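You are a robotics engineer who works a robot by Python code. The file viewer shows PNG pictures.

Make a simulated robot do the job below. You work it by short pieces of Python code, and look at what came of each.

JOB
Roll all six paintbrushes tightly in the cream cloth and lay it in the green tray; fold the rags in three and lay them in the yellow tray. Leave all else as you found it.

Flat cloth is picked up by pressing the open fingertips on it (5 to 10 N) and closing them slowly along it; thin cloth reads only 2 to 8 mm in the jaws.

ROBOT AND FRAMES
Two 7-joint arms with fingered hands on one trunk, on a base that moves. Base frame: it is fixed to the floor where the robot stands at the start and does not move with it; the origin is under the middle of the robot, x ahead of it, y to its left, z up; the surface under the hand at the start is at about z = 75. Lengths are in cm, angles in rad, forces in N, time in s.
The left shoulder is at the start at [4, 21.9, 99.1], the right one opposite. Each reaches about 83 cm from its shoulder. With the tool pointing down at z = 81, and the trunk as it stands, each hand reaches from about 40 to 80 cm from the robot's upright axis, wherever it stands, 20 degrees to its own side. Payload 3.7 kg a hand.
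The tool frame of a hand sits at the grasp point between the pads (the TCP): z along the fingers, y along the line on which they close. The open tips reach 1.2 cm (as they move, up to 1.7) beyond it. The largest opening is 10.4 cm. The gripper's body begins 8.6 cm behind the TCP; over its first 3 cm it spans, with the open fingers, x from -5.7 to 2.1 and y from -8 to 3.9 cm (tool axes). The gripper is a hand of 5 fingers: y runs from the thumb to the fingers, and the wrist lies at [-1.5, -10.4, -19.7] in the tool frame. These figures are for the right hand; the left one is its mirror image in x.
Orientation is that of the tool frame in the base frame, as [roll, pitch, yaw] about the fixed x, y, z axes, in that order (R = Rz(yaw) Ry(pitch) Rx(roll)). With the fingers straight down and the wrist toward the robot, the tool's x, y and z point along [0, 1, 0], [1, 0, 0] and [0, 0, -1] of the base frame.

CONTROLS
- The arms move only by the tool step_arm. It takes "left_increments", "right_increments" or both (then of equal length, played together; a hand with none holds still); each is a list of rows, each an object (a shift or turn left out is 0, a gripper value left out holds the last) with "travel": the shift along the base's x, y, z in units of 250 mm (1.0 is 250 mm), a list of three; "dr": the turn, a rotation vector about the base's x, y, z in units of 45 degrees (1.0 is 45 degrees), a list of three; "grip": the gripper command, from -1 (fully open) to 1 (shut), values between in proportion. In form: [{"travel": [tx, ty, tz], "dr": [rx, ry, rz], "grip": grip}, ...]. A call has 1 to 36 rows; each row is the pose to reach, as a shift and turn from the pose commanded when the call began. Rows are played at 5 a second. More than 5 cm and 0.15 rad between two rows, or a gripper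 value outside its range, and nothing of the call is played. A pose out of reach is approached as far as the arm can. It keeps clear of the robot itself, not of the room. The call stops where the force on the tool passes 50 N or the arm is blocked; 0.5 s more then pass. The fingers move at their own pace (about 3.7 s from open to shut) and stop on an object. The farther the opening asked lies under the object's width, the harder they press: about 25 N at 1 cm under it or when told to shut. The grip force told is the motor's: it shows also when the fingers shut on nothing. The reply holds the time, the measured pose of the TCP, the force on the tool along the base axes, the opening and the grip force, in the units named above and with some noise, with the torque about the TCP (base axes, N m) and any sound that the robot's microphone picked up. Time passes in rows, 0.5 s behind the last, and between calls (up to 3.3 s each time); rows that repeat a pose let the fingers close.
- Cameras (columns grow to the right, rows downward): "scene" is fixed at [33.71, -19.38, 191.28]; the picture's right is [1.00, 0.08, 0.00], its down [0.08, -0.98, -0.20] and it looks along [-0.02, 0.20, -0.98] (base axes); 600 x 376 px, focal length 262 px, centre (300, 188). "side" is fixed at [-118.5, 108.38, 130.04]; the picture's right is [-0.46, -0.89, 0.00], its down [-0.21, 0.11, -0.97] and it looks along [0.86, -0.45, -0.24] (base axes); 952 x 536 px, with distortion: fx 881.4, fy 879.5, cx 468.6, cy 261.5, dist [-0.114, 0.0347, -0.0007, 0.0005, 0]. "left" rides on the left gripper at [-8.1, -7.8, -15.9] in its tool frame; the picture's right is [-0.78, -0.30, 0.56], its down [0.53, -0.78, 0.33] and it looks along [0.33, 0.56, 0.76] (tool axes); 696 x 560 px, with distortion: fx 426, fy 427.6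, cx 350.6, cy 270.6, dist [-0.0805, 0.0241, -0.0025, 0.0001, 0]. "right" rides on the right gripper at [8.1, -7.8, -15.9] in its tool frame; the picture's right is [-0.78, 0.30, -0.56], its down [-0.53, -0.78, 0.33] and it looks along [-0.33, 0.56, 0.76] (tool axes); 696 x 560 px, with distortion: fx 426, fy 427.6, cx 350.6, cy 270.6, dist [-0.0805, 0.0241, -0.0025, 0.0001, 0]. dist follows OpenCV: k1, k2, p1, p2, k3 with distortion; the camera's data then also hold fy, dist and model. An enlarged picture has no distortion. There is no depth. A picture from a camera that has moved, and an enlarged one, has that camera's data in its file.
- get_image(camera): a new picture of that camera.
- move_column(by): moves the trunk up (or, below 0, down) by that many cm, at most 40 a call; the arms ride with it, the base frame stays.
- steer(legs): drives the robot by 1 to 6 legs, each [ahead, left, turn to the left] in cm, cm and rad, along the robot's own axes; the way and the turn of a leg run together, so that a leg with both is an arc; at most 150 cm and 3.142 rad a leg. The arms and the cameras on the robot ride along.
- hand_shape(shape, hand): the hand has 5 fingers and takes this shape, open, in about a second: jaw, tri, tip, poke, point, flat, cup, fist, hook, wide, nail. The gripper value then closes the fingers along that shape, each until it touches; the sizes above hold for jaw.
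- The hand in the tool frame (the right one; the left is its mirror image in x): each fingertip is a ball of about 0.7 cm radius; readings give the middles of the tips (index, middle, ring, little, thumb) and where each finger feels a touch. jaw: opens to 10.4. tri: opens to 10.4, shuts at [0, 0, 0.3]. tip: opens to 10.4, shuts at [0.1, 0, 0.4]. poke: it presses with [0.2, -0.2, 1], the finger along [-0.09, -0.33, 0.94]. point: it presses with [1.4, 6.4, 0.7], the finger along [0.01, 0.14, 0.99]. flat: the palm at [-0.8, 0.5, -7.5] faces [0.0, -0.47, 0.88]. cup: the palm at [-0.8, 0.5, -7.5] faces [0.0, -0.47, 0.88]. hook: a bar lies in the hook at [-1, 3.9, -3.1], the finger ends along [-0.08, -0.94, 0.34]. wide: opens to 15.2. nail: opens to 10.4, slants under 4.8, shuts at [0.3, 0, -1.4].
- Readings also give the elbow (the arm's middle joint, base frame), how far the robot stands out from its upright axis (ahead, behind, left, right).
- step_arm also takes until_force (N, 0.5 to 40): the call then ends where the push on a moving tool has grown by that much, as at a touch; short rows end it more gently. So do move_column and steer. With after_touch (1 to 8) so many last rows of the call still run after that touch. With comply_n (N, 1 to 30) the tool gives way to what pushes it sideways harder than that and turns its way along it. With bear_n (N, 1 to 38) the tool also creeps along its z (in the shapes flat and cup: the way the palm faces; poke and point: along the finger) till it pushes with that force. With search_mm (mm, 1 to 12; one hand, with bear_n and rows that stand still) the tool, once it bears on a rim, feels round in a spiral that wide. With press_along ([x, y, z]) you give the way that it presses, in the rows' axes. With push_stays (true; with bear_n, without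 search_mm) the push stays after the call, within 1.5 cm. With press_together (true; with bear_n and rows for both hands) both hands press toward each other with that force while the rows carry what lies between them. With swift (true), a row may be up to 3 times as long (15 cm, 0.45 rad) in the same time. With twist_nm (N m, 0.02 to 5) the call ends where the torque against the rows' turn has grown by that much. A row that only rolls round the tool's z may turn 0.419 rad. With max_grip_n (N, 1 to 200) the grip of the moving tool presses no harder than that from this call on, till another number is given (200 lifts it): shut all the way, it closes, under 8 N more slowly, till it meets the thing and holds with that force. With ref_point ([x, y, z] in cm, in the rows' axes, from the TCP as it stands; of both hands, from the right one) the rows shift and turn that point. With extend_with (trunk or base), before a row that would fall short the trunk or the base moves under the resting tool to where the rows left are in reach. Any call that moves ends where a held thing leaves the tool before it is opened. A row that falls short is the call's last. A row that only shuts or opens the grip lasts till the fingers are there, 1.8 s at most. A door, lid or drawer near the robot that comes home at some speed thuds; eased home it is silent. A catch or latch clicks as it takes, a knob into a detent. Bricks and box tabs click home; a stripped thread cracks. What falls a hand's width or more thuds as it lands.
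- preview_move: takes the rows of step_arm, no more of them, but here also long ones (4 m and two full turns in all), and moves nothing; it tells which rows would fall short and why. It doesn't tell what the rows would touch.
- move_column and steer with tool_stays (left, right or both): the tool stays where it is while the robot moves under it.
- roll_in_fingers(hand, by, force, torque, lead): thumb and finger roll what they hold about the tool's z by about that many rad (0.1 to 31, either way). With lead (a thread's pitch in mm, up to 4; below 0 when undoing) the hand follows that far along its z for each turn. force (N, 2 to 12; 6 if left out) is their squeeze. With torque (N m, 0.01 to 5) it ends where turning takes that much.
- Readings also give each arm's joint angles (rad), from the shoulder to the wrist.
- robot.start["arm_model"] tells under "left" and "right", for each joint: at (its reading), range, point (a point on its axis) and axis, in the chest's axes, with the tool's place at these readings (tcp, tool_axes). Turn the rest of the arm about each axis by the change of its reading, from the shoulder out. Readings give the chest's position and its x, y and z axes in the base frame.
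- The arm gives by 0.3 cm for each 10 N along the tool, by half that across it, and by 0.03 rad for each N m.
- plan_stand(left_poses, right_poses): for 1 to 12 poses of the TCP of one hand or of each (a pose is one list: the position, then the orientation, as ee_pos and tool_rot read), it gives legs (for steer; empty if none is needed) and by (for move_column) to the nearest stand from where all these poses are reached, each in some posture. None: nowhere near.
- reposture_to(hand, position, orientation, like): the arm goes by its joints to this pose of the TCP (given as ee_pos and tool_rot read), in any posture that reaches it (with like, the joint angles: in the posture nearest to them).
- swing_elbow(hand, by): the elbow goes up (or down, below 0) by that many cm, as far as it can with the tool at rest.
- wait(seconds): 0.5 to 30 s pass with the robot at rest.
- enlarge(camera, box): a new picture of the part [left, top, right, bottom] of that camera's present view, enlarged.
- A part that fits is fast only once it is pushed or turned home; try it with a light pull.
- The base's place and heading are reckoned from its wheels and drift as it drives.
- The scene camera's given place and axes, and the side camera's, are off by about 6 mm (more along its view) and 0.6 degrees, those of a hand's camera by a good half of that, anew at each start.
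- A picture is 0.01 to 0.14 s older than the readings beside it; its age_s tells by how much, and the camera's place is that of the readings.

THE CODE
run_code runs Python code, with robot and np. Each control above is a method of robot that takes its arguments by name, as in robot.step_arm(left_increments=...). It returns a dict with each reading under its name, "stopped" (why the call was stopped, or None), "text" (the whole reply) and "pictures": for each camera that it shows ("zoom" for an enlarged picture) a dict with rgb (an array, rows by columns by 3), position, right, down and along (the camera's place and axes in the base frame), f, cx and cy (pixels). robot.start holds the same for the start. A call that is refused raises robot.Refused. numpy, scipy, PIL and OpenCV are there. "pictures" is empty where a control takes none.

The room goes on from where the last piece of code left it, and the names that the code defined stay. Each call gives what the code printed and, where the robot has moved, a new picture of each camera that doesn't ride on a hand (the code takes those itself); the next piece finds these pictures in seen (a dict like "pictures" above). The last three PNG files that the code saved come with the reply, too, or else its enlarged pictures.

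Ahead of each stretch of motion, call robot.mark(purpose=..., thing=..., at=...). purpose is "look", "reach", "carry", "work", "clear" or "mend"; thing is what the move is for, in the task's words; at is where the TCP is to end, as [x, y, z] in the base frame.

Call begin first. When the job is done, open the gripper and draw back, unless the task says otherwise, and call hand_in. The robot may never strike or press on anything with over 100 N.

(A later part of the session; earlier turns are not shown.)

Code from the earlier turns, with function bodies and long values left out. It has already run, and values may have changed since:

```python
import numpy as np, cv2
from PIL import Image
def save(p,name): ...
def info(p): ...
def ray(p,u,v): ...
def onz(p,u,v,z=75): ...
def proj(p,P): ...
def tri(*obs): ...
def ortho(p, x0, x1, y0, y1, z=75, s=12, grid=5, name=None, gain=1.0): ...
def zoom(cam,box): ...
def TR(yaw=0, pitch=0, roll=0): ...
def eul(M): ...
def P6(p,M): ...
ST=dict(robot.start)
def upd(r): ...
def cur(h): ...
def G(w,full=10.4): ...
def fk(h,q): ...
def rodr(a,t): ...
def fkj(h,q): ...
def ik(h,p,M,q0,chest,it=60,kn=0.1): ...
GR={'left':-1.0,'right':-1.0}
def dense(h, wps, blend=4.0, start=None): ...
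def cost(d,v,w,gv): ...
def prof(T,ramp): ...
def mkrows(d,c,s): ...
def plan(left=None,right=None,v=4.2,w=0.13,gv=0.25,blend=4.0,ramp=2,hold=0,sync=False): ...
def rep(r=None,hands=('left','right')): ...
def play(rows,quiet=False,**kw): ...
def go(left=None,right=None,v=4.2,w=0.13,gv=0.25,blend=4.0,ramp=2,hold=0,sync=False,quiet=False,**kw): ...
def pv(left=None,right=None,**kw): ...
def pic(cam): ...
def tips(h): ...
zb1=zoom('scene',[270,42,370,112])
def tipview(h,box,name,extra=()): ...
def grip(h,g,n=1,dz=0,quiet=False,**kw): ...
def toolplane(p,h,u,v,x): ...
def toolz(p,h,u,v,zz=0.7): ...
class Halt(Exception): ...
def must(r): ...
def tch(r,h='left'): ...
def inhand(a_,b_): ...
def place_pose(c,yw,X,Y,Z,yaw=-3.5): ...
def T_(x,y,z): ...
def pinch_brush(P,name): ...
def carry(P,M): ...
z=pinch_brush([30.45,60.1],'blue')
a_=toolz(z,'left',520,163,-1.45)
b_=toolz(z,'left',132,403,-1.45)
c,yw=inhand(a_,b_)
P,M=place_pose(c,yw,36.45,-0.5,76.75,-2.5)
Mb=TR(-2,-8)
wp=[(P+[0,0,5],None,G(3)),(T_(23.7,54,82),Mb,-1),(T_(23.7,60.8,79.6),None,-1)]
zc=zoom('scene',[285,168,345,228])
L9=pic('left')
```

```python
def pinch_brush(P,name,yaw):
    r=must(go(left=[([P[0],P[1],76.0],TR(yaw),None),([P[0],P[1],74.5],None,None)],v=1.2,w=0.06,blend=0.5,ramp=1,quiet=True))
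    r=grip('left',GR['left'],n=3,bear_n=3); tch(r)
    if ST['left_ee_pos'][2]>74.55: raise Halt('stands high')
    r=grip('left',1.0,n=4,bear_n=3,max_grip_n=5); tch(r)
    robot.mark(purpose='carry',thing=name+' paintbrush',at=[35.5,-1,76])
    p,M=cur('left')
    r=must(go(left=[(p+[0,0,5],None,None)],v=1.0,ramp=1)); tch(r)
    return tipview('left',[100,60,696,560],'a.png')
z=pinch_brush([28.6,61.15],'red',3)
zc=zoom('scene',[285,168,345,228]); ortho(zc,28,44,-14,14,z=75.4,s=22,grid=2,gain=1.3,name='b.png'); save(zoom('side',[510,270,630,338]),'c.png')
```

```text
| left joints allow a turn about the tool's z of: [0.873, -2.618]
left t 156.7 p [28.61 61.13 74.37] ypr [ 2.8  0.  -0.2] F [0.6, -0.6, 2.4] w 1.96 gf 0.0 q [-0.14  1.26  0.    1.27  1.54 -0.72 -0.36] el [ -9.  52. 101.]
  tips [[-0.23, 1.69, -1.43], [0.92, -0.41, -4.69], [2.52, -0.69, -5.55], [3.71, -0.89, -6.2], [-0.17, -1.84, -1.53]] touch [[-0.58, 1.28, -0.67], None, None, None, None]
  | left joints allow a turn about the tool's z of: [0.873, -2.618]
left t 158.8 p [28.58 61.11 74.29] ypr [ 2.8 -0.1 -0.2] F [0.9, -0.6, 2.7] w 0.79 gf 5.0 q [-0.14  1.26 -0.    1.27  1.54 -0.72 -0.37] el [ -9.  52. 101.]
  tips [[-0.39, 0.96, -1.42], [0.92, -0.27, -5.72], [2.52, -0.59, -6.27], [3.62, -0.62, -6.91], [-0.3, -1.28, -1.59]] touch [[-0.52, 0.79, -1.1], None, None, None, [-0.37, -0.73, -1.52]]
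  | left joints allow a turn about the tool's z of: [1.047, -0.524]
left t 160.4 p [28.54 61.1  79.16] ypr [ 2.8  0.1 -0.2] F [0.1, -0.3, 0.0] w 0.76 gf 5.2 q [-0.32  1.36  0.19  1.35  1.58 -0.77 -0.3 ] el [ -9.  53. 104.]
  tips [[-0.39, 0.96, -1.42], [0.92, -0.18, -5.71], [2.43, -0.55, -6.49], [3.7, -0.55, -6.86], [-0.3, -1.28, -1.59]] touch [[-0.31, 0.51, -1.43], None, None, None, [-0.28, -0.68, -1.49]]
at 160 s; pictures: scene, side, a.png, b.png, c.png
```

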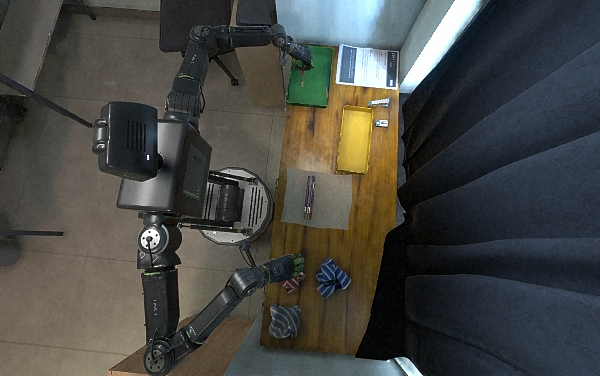

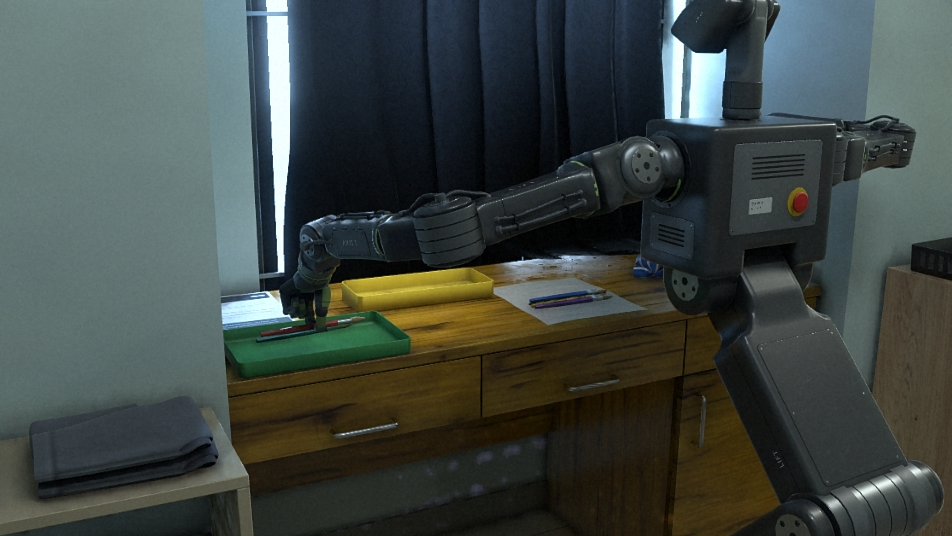

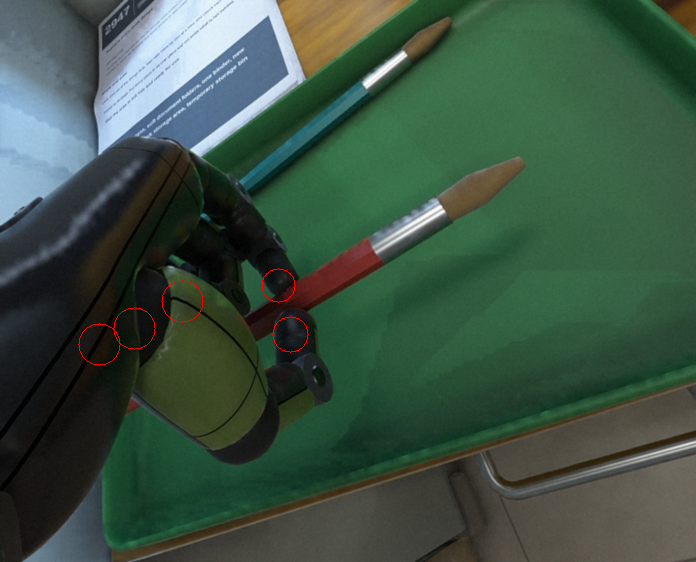

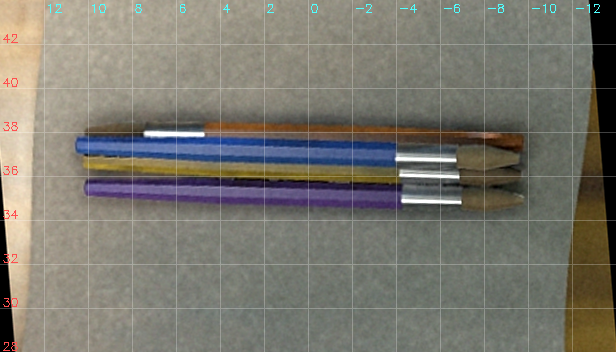

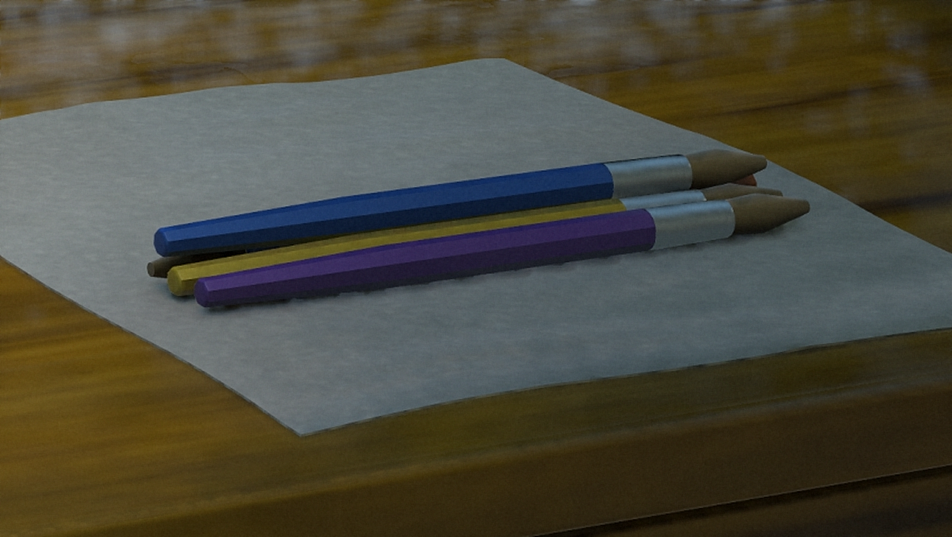

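```python
a_=toolz(z,'left',523,161,-1.45); b_=toolz(z,'left',131,404,-1.45); c,yw=inhand(a_,b_); print(a_,b_,c,yw)
M=TR(-1.2,-20); P=np.array([35.15,-0.5,77.35])-M@c; print(P)
pv(left=[([28.6,52,80.7],None,None),(P+[0,4,4],M,None),(P,None,None)])
carry(P,M)
```

```text
[-10.31  -0.16  -1.45] [ 8.94 -0.11 -1.45] [-0.21 -0.13 -1.45] -0.1488198718569876
[35.78 -0.3  76.03]
18 rows: every row is in reach
left fingertips at the last pose, as now bent (base frame): [[36.2, -0.7, 77.7], [33.7, 0.7, 81.3], [33.1, 2.3, 81.8], [32.9, 3.5, 82.3], [34.0, -0.5, 77.1]]
  | left joints allow a turn about the tool's z of: [4.363, -0.698]
left t 165.2 p [35.79 -0.25 77.23] ypr [ -1.3 -19.9  -0. ] F [0.1, -0.2, 0.1] w 0.74 gf 4.8 q [ 0.42  0.17 -0.93  1.87 -0.35 -1.38  0.94] el [ 5. 26. 83.]
  tips [[-0.36, 0.97, -1.4], [0.92, -0.18, -5.71], [2.56, -0.54, -6.43], [3.7, -0.55, -6.86], [-0.33, -1.34, -1.47]] touch [[-0.39, 0.42, -1.35], None, None, None, [-0.28, -0.74, -1.5]]
at 165 s; pictures: scene, side, c.png
```

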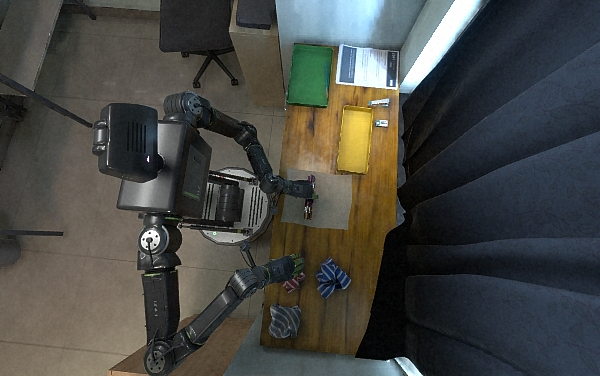

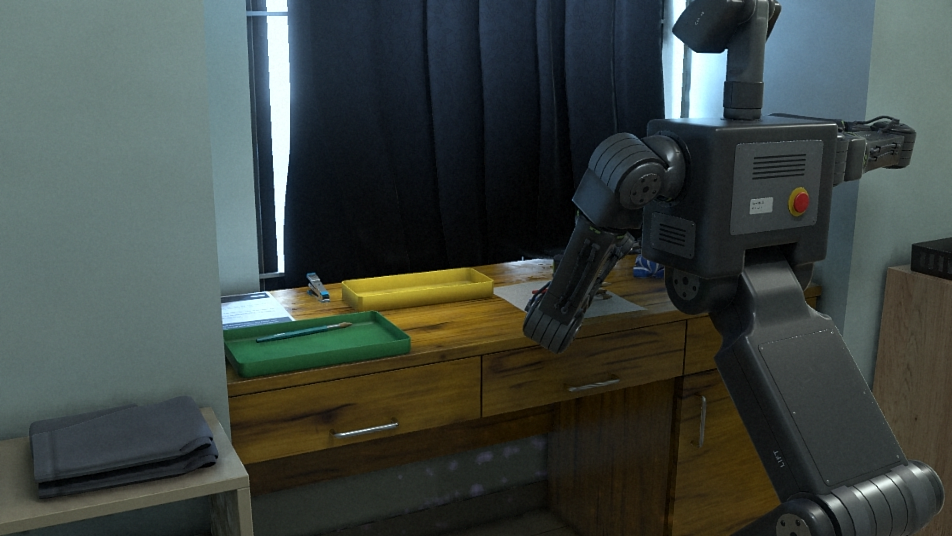

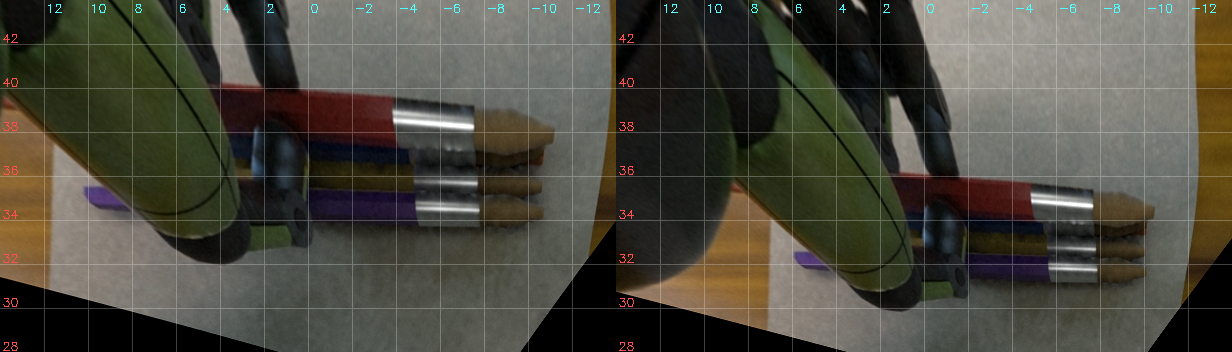

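```python
M=TR(0.7,-20); P=np.array([35.2,-0.5,77.3])-M@c
r=must(go(left=[(P,M,None)],v=0.6,ramp=1))
robot.mark(purpose='clear',thing='red paintbrush',at=[35.8,-0.3,81])
r=grip('left',G(1.8),n=1); 
Mi=TR(3,2); ix=Mi@np.array([-0.2,5.75,0.3])
def I_(x,y,z): return np.array([x,y,z])-ix
robot.mark(purpose='reach',thing='teal paintbrush',at=I_(41.2,59.3,76).tolist())
wp=[(P+[0,0,5],None,G(2.5)),(I_(41,54,82.5),Mi,-1),(I_(41.1,59.3,79.8),None,-1)]
must(go(left=wp,blend=4)); print(tips('left').round(2))
L9=pic('left'); ortho(L9,24,50,42,74,z=75.55,s=22,grid=2,name='c.png')
zc=zoom('scene',[285,168,345,228]); a=ortho(zc,28,44,-14,14,z=75.4,s=22,grid=2,gain=1.3); 
zc=zoom('scene',[290,45,350,110]); b=ortho(zc,30,46,44,72,z=75.6,s=22,grid=2,gain=1.3); Image.fromarray(np.hstack([a,b])).save('b.png')
save(zoom('side',[510,270,630,338]),'a.png')
```

```text
| left joints allow a turn about the tool's z of: [4.538, -0.524]
left t 166.5 p [35.84 -0.23 75.95] ypr [  0.9 -20.2   0.2] F [0.1, 0.0, 0.3] w 0.74 gf 4.3 q [ 0.4   0.15 -0.94  1.83 -0.41 -1.37  0.99] el [ 4. 25. 82.]
  | left joints allow a turn about the tool's z of: [4.538, -0.524]
left t 167.8 p [35.82 -0.25 75.99] ypr [  0.9 -20.2   0.2] F [0.0, -0.2, 0.3] w 1.84 gf 0.1 q [ 0.4   0.15 -0.94  1.83 -0.41 -1.37  0.99] el [ 4. 25. 82.]
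  | left joints allow a turn about the tool's z of: [0.698, -2.269]
left t 172.6 p [35.36 59.23 80.31] ypr [ 2.9  2.3 -0.1] F [0.6, 0.4, 0.1] w 9.86 gf 0.1 q [ 0.39  1.12 -0.13  1.19  1.23 -1.08 -0.27] el [-2. 50. 99.]
[[41.21 59.51 79.78]
 [35.21 60.16 85.06]
 [34.77 61.68 85.83]
 [34.62 62.91 86.54]
 [29.47 58.87 80.48]]
at 173 s; pictures: scene, side, c.png, b.png, a.png
```

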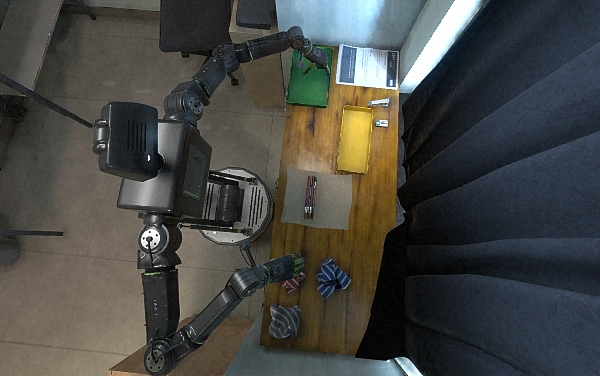

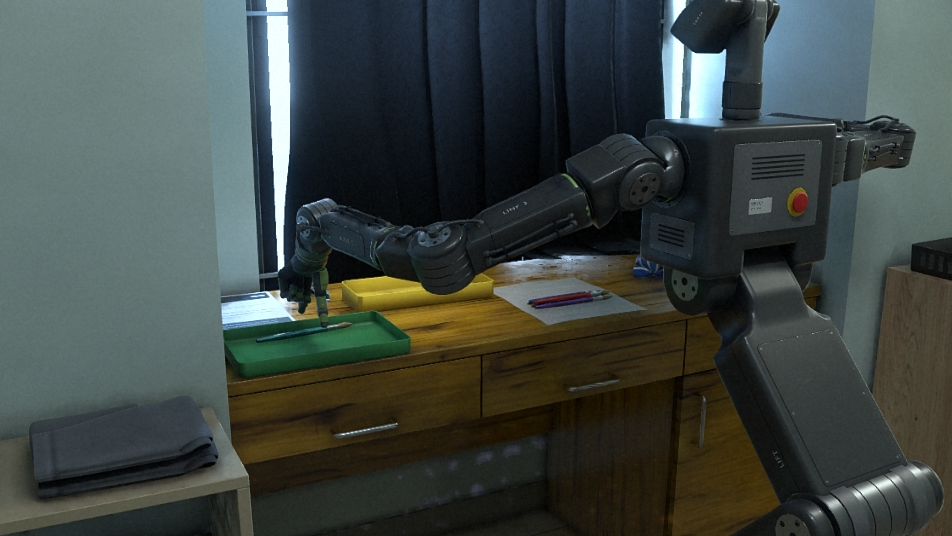

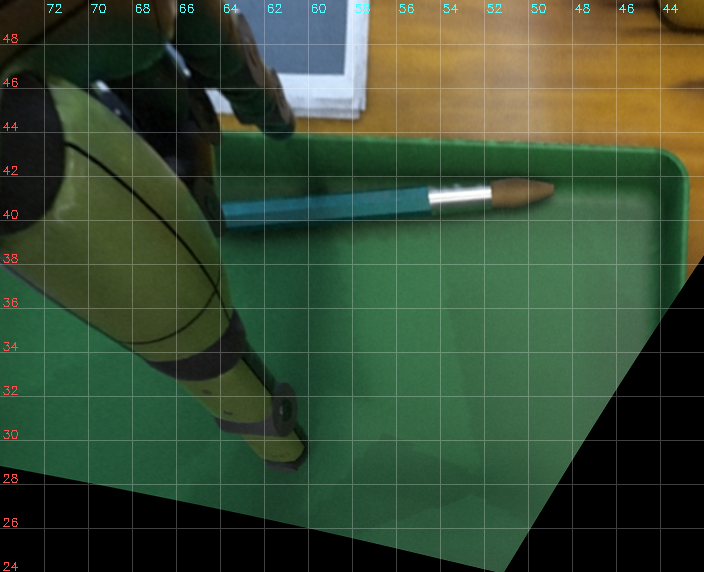

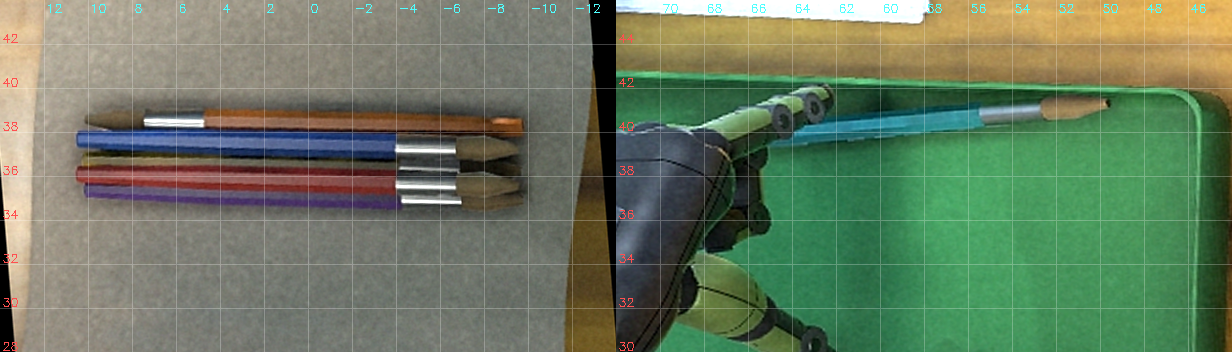

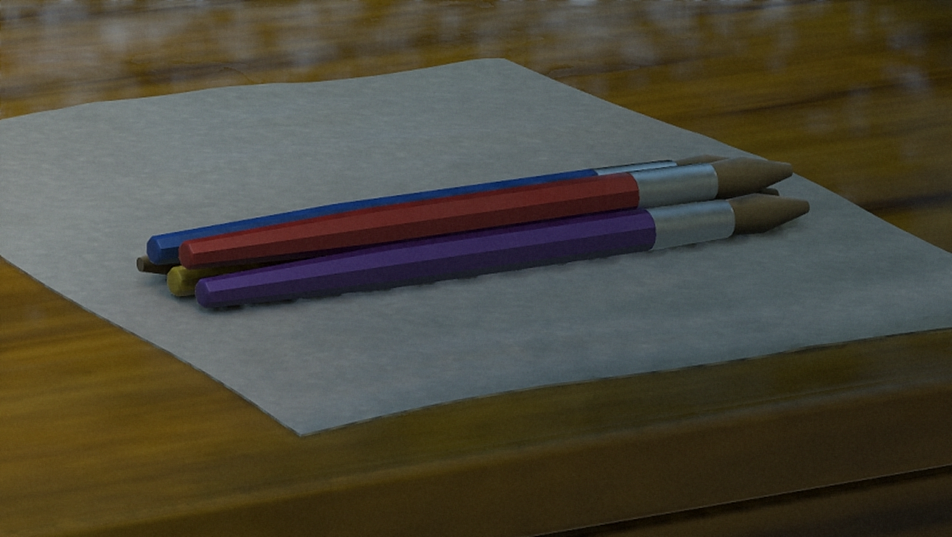

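```python
ix=Mi@np.array(ST['left_fingertips'][0])
robot.mark(purpose='work',thing='teal paintbrush',at=I_(36.9,59.2,75.9).tolist())
r=must(go(left=[(I_(41.35,59.2,76.35),Mi,None),(I_(40.9,59.2,75.9),None,None),(I_(36.9,59.1,75.9),None,None)],v=1.1,blend=0.2,ramp=1))
robot.mark(purpose='reach',thing='teal paintbrush',at=[35.6,59,74.3])
r=must(go(left=[(I_(37.2,59.1,78.5),None,G(9)),([35.6,59.1,77.6],TR(3,0),G(2.0))],v=1.5,gv=0.11,blend=1.5,ramp=1,hold=1)); print(tips('left').round(2))
L9=pic('left'); ortho(L9,22,48,42,74,z=75.55,s=22,grid=2,name='c.png')
```

```text
| left joints allow a turn about the tool's z of: [1.047, -2.618]
left t 174.8 p [31.12 58.74 76.63] ypr [ 3.   1.3 -0.1] F [1.5, 0.1, 3.2] w 10.01 gf 0.1 q [ 0.02  1.16  0.04  1.33  1.3  -0.92 -0.24] el [-7. 51. 99.]
  | left joints allow a turn about the tool's z of: [0.698, -2.269]
left t 178.7 p [35.52 59.12 77.35] ypr [2.9 0.5 0.2] F [0.1, 0.2, 0.2] w 2.09 gf 0.1 q [ 0.33  1.08 -0.12  1.17  1.22 -0.98 -0.3 ] el [-2. 50. 97.]
[[37.18 58.94 78.82]
 [35.1  60.   82.27]
 [34.67 61.57 83.08]
 [34.64 62.61 83.67]
 [33.63 58.82 78.85]]
at 179 s; pictures: scene, side, c.png
```

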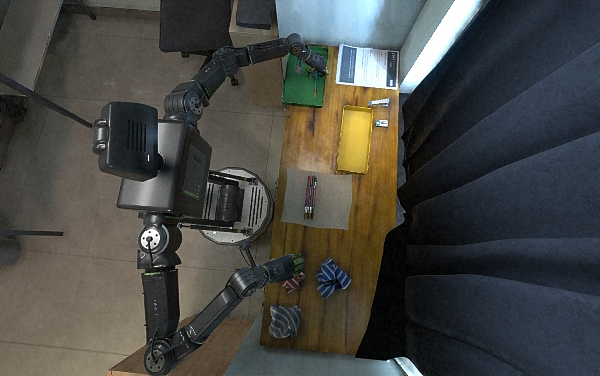

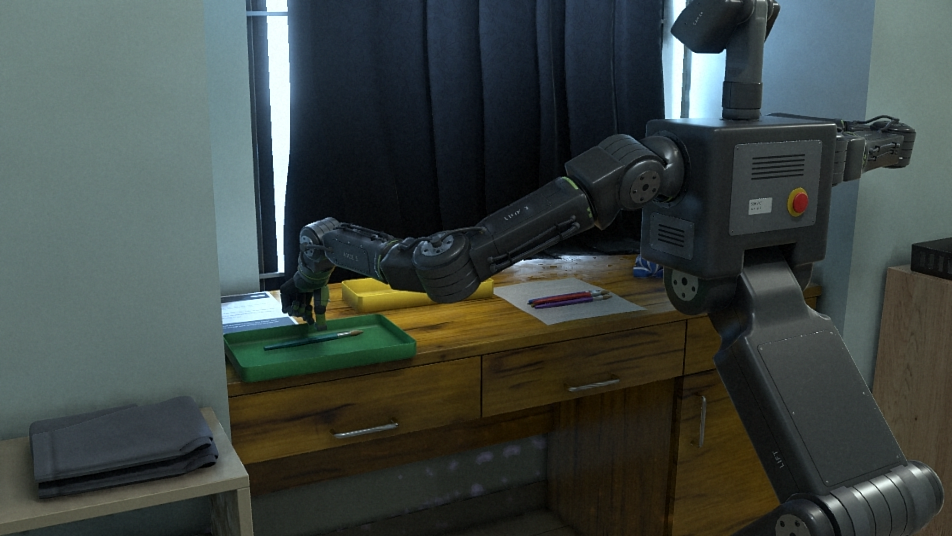

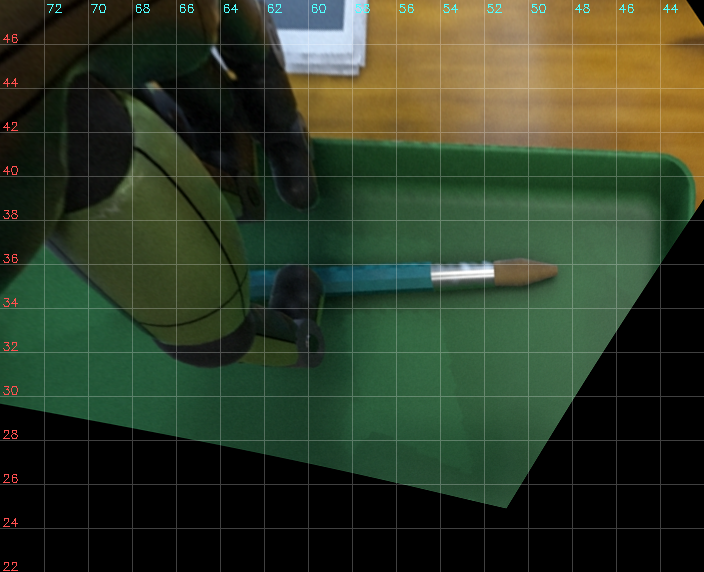

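```python
zc=zoom('scene',[270,42,370,112]); a=ortho(zb1,16,46,40,82,z=78,s=14,grid=2); b=ortho(zc,16,46,40,82,z=78,s=14,grid=2); Image.fromarray(np.hstack([a,b])).save('b.png')
r=must(go(left=[([34.85,59.1,76.0],TR(2.5),None),([34.85,59.1,74.85],None,None),([34.2,59.1,74.55],None,None)],v=1.0,blend=0.3,ramp=1))
r=grip('left',GR['left'],n=3,bear_n=3); tch(r)
if ST['left_ee_pos'][2]>74.55: raise Halt('stands high')
r=grip('left',1.0,n=4,bear_n=3,max_grip_n=5); tch(r)
L9=pic('left'); ortho(L9,22,48,42,74,z=75.55,s=22,grid=2,name='c.png')
```

```text
| left joints allow a turn about the tool's z of: [0.698, -2.269]
left t 180.2 p [34.15 59.06 74.58] ypr [2.4 0.1 0.2] F [0.2, 0.1, 0.0] w 2.05 gf 0.0 q [ 0.23  1.07 -0.08  1.18  1.25 -0.92 -0.34] el [-4. 50. 96.]
  | left joints allow a turn about the tool's z of: [0.698, -2.269]
left t 180.9 p [34.19 59.09 74.35] ypr [2.4 0.  0.2] F [0.0, 0.0, 1.4] w 2.05 gf 0.1 q [ 0.23  1.06 -0.08  1.17  1.25 -0.91 -0.34] el [-4. 50. 96.]
  tips [[-0.28, 1.83, -1.38], [0.9, -0.32, -4.64], [2.49, -0.73, -5.56], [3.62, -0.77, -6.21], [-0.19, -1.75, -1.51]] touch [[-0.56, 1.25, -0.76], None, None, None, [-0.21, -1.79, -0.71]]
  | left joints allow a turn about the tool's z of: [0.698, -2.269]
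left t 182.8 p [34.26 59.07 74.33] ypr [ 2.4 -0.1  0.2] F [0.5, 0.2, 3.3] w 0.83 gf 5.1 q [ 0.24  1.06 -0.09  1.16  1.25 -0.91 -0.34] el [-4. 49. 96.]
  tips [[-0.49, 0.89, -1.44], [0.9, -0.32, -5.66], [2.52, -0.56, -6.32], [3.66, -0.71, -6.79], [-0.32, -1.24, -1.52]] touch [[-0.57, 0.8, -1.03], None, None, None, [-0.27, -0.56, -1.45]]
at 183 s; pictures: scene, side, b.png, c.png
```

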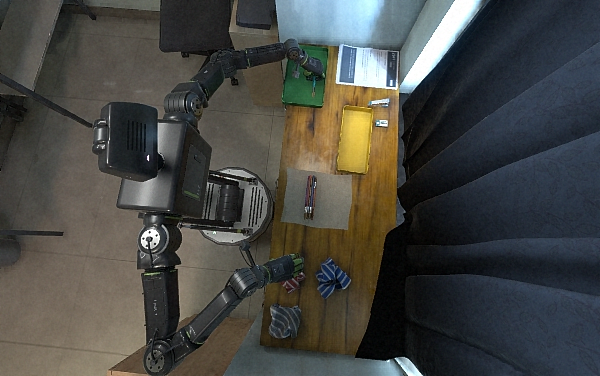

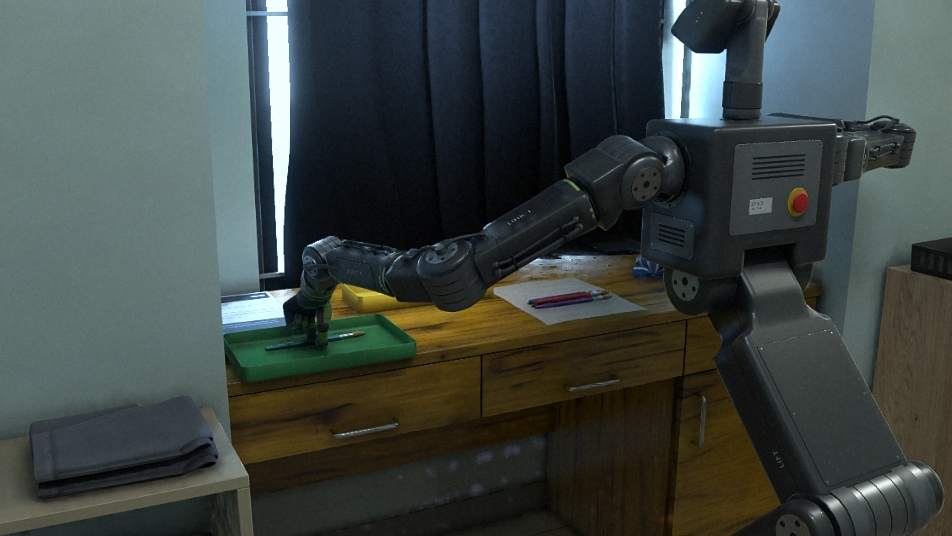

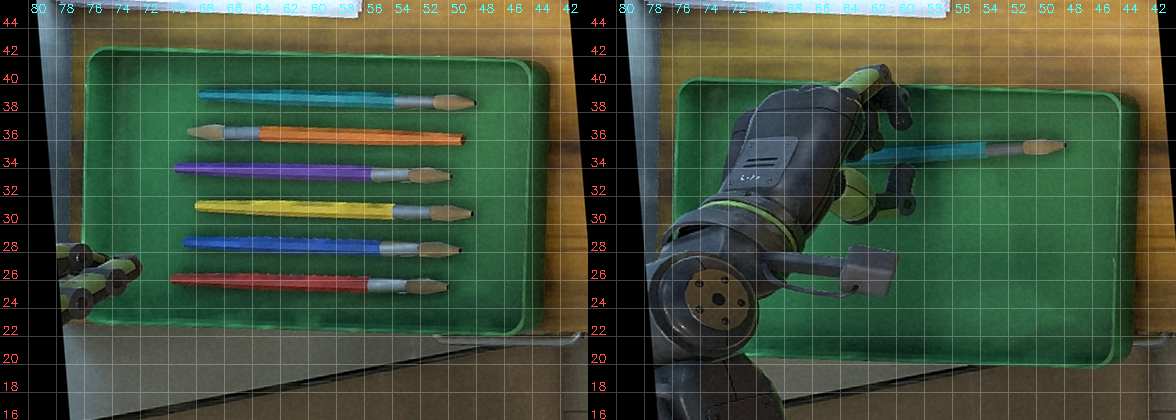

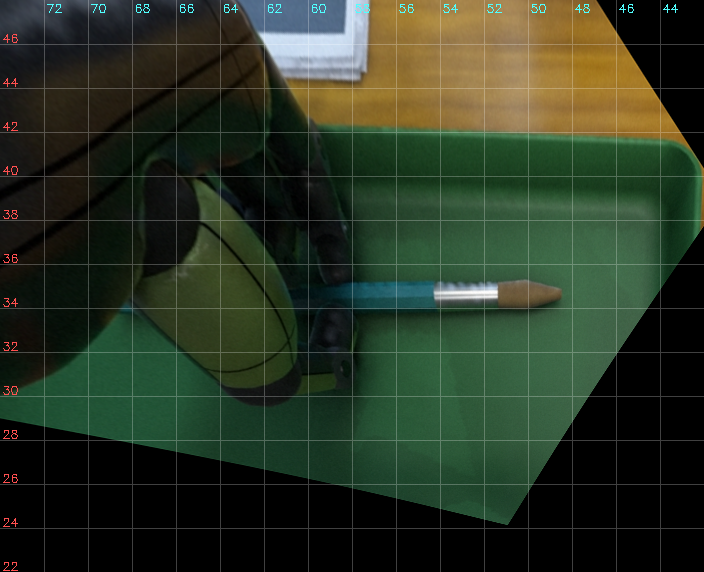

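```python
robot.mark(purpose='mend',thing='green tray',at=[36.7,59.1,74.3])
rows={'left_increments':[{'travel':[x/25,0,0],'dr':[0,0,0],'grip':1.0} for x in (0.4,0.9,1.5,2.0,2.4)]}
r=must(play(rows,bear_n=4)); tch(r)
robot.mark(purpose='carry',thing='teal paintbrush',at=[36,-0.5,76.5])
p,M=cur('left')
r=must(go(left=[(p+[-0.3,0,5],None,None)],v=1.0,ramp=1)); tch(r)
z=tipview('left',[100,60,696,560],'a.png')
zc=zoom('scene',[270,42,370,112]); a=ortho(zb1,16,46,40,82,z=78,s=14,grid=2); b=ortho(zc,16,46,40,82,z=78,s=14,grid=2); Image.fromarray(np.hstack([a,b])).save('b.png')
zc=zoom('scene',[285,168,345,228]); a=ortho(zc,28,44,-14,14,z=75.4,s=22,grid=2,gain=1.3,name='c.png'); 
```

```text
| left joints allow a turn about the tool's z of: [0.524, -2.094]
left t 184.3 p [36.63 59.11 74.32] ypr [ 2.4 -0.2  0.3] F [-0.4, 0.1, 3.9] w 0.79 gf 5.3 q [ 0.38  1.   -0.15  1.06  1.2  -0.93 -0.39] el [-1. 49. 96.]
  tips [[-0.49, 0.89, -1.44], [0.93, -0.33, -5.67], [2.48, -0.51, -6.3], [3.75, -0.65, -6.81], [-0.22, -1.14, -1.46]] touch [[-0.36, 0.8, -1.19], None, None, None, [-0.28, -0.69, -1.41]]
  | left joints allow a turn about the tool's z of: [0.698, -2.269]
left t 186.1 p [36.29 59.07 79.09] ypr [2.4 0.1 0.2] F [0.1, 0.0, -0.2] w 0.76 gf 5.0 q [ 0.38  1.08 -0.12  1.16  1.22 -1.02 -0.3 ] el [-2. 50. 98.]
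  tips [[-0.32, 1.04, -1.37], [0.93, -0.33, -5.67], [2.48, -0.51, -6.3], [3.75, -0.65, -6.81], [-0.22, -1.14, -1.46]] touch [[-0.29, 0.56, -1.38], None, None, None, [-0.29, -0.63, -1.49]]
at 186 s; pictures: scene, side, a.png, b.png, c.png
```

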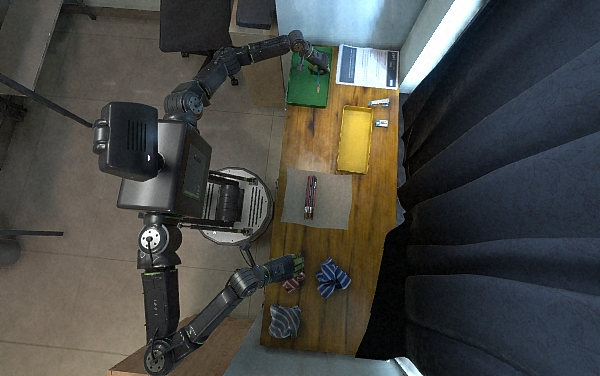

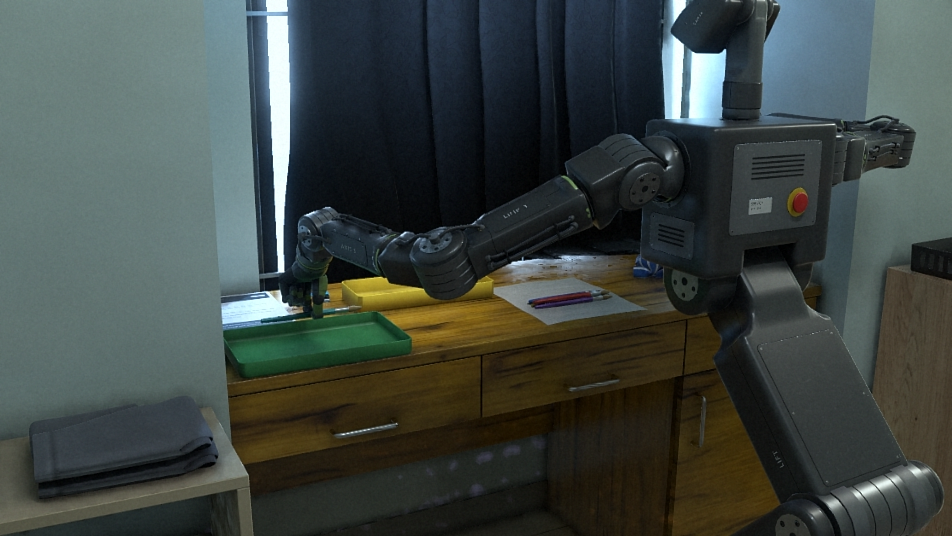

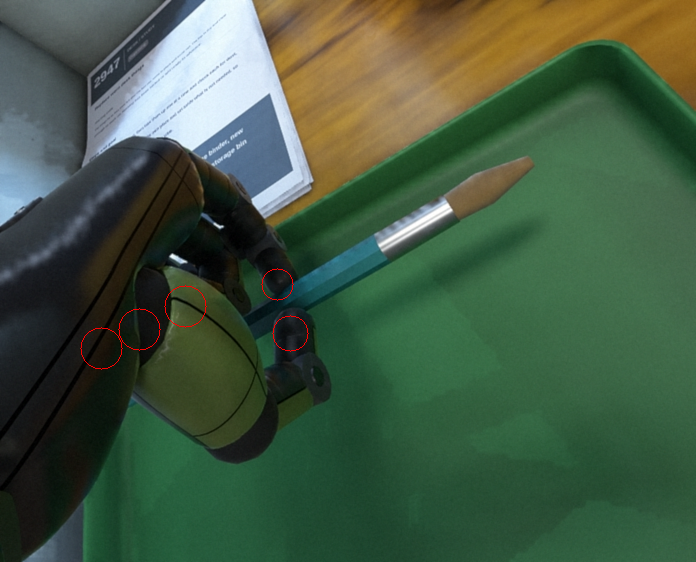

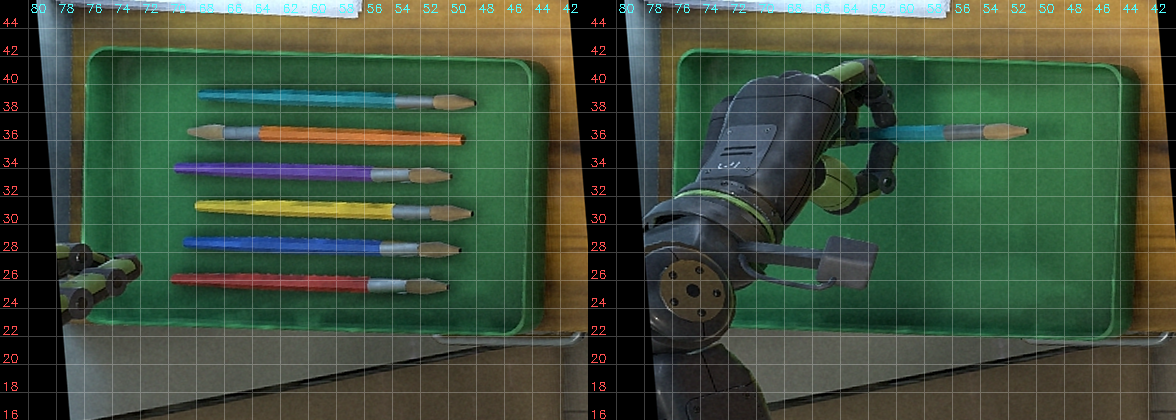

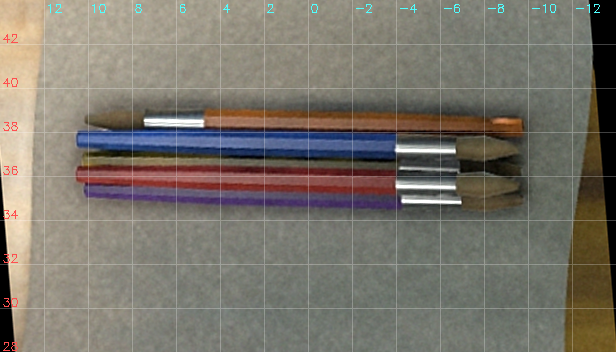

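```python
a_=toolz(z,'left',532,160,-1.45); b_=toolz(z,'left',131,403,-1.45); c,yw=inhand(a_,b_); print(a_,b_,c,yw)
M=TR(-0.5,7); P=np.array([36.1,-0.5,77.7])-M@c; print(P)
carry(P,M)
```

```text
[-10.52  -0.26  -1.45] [ 8.98 -0.06 -1.45] [-0.42 -0.16 -1.45] -0.5876284162399622
[36.08 -0.08 76.24]
  | left joints allow a turn about the tool's z of: [2.443, -0.698]
left t 190.7 p [36.07 -0.07 77.34] ypr [-0.3  6.8 -0.3] F [0.3, 0.2, -0.2] w 0.76 gf 4.7 q [ 0.74  0.16 -0.93  1.66  0.27 -1.66  0.94] el [13. 25. 89.]
  tips [[-0.32, 1.04, -1.37], [0.93, -0.33, -5.67], [2.48, -0.51, -6.3], [3.75, -0.65, -6.81], [-0.22, -1.14, -1.46]] touch [[-0.33, 0.5, -1.47], None, None, None, [-0.26, -0.61, -1.48]]
at 191 s; pictures: scene, side, c.png
```

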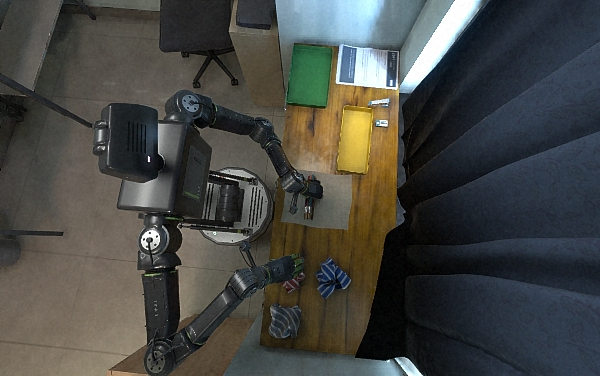

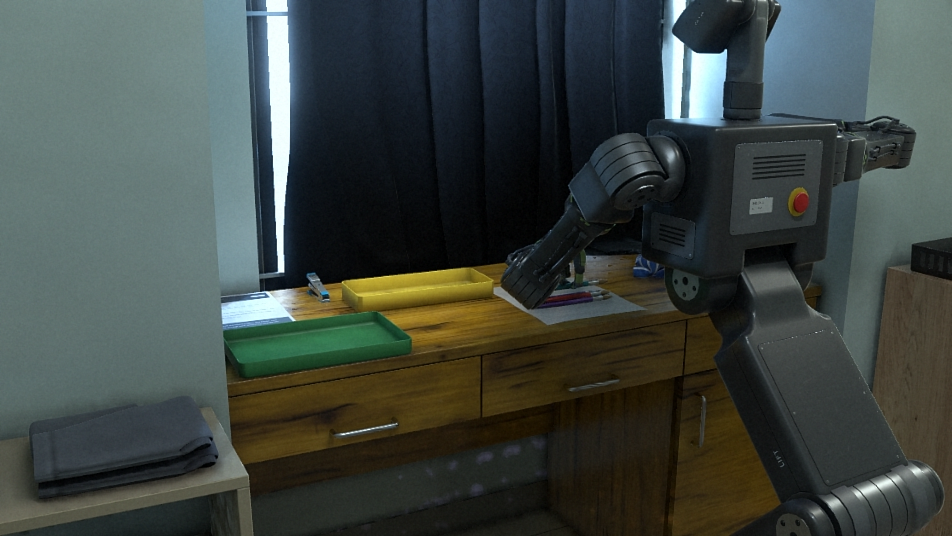

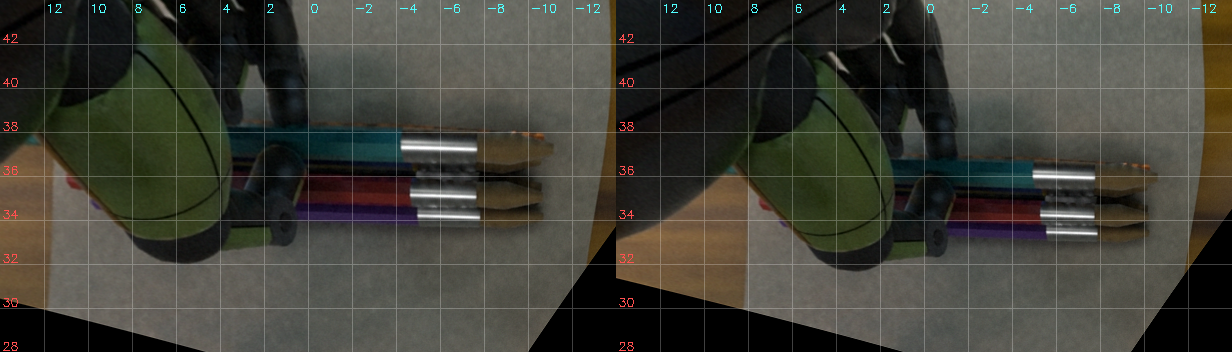

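```python
M=TR(-1.0,7); P=np.array([36.1,-0.5,77.7])-M@c
r=must(go(left=[(P,M,None)],v=0.6,ramp=1))
robot.mark(purpose='clear',thing='teal paintbrush',at=[27,9,84])
r=grip('left',G(1.8),n=1); 
wp=[(P+[0,0,4.5],None,G(2.5)),([27,9,83],TR(-14,0,-5),G(4))]
pv(left=wp,right=[([27,-7.5,80],TR(10,0,5),G(3))])
must(go(left=wp,blend=3,v=3))
zc=zoom('scene',[270,160,360,235]); a=ortho(zc,20,46,-16,16,z=75.4,s=22,grid=2,gain=1.3,name='b.png'); 
save(zoom('side',[510,270,630,338]),'a.png'); save(pic('left'),'c.png')
```

```text
| left joints allow a turn about the tool's z of: [2.443, -0.873]
left t 191.8 p [36.13 -0.08 76.33] ypr [-0.8  7.4  0.2] F [0.0, 0.2, 0.0] w 0.76 gf 5.0 q [ 0.74  0.15 -0.94  1.63  0.27 -1.64  0.93] el [13. 25. 88.]
  | left joints allow a turn about the tool's z of: [2.443, -0.873]
left t 193.1 p [36.11 -0.05 76.32] ypr [-0.8  7.4  0.2] F [0.2, 0.1, 0.2] w 1.75 gf 0.0 q [ 0.74  0.15 -0.94  1.63  0.27 -1.64  0.93] el [13. 25. 88.]
8 rows: every row is in reach
left fingertips at the last pose, as now bent (base frame): [[28.5, 8.4, 84.3], [27.0, 10.3, 87.7], [27.1, 12.0, 88.6], [27.2, 13.3, 89.0], [25.3, 9.2, 84.5]]
right fingertips at the last pose, as now bent (base frame): [[32.5, -5.7, 79.8], [32.9, -7.4, 79.6], [33.2, -9.1, 79.8], [33.3, -10.7, 81.6], [21.1, -8.3, 79.9]]
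  | left joints allow a turn about the tool's z of: [4.014, -0.524]
left t 195.2 p [27.03  8.98 83.02] ypr [-14.1  -0.3  -4.8] F [0.3, 0.0, 0.0] w 3.94 gf 0.0 q [ 0.62  0.63 -0.85  2.29  0.51 -1.58  0.91] el [ 7. 39. 90.]
at 195 s; pictures: scene, side, b.png, a.png, c.png
```

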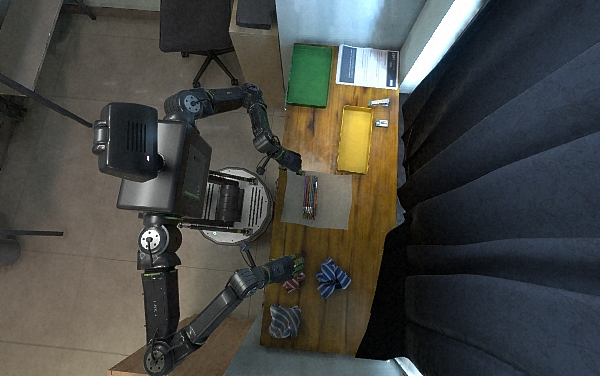

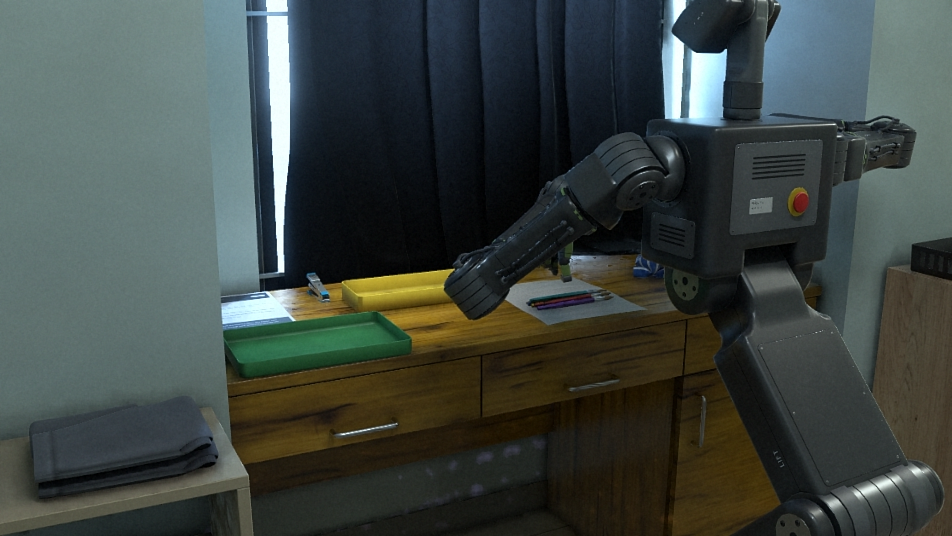

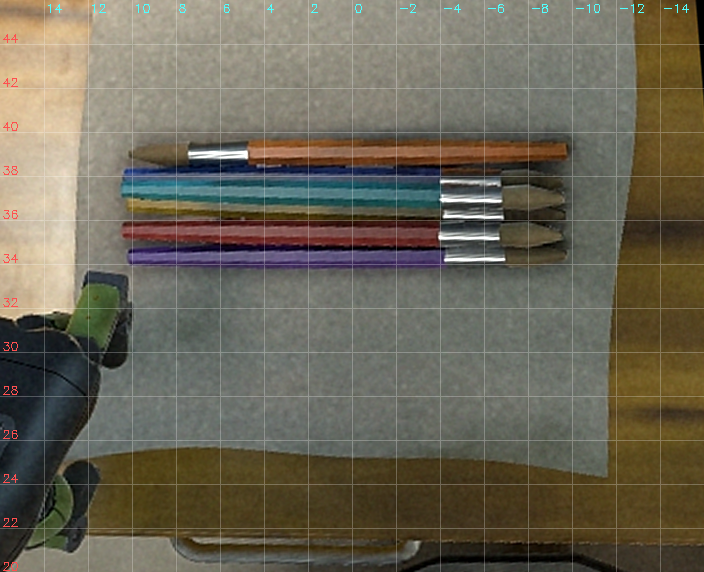

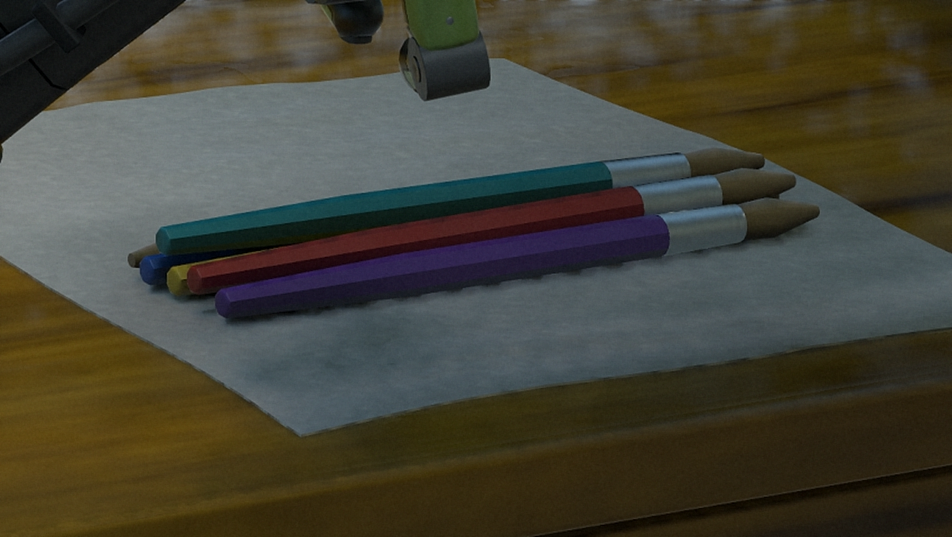

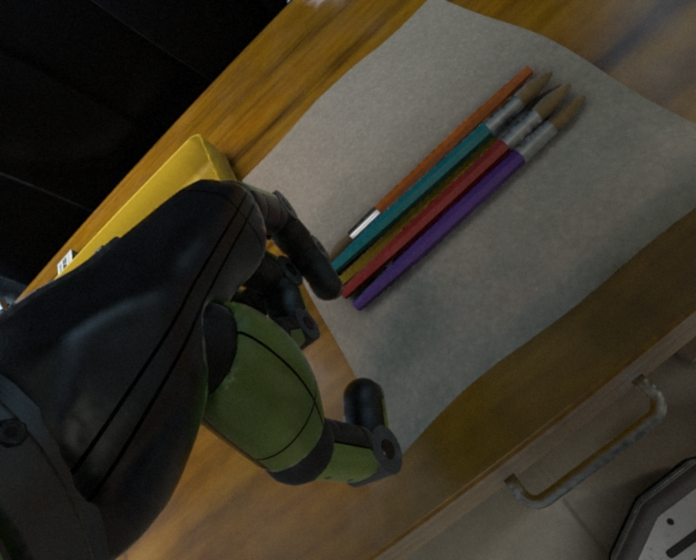

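```python
import shutil, importlib
print(shutil.which('gcc'),shutil.which('cc'),[m for m in('numba','matplotlib','cffi') if importlib.util.find_spec(m)])
```

```text
None None []
at 195 s; pictures: none, as the robot has not moved
```

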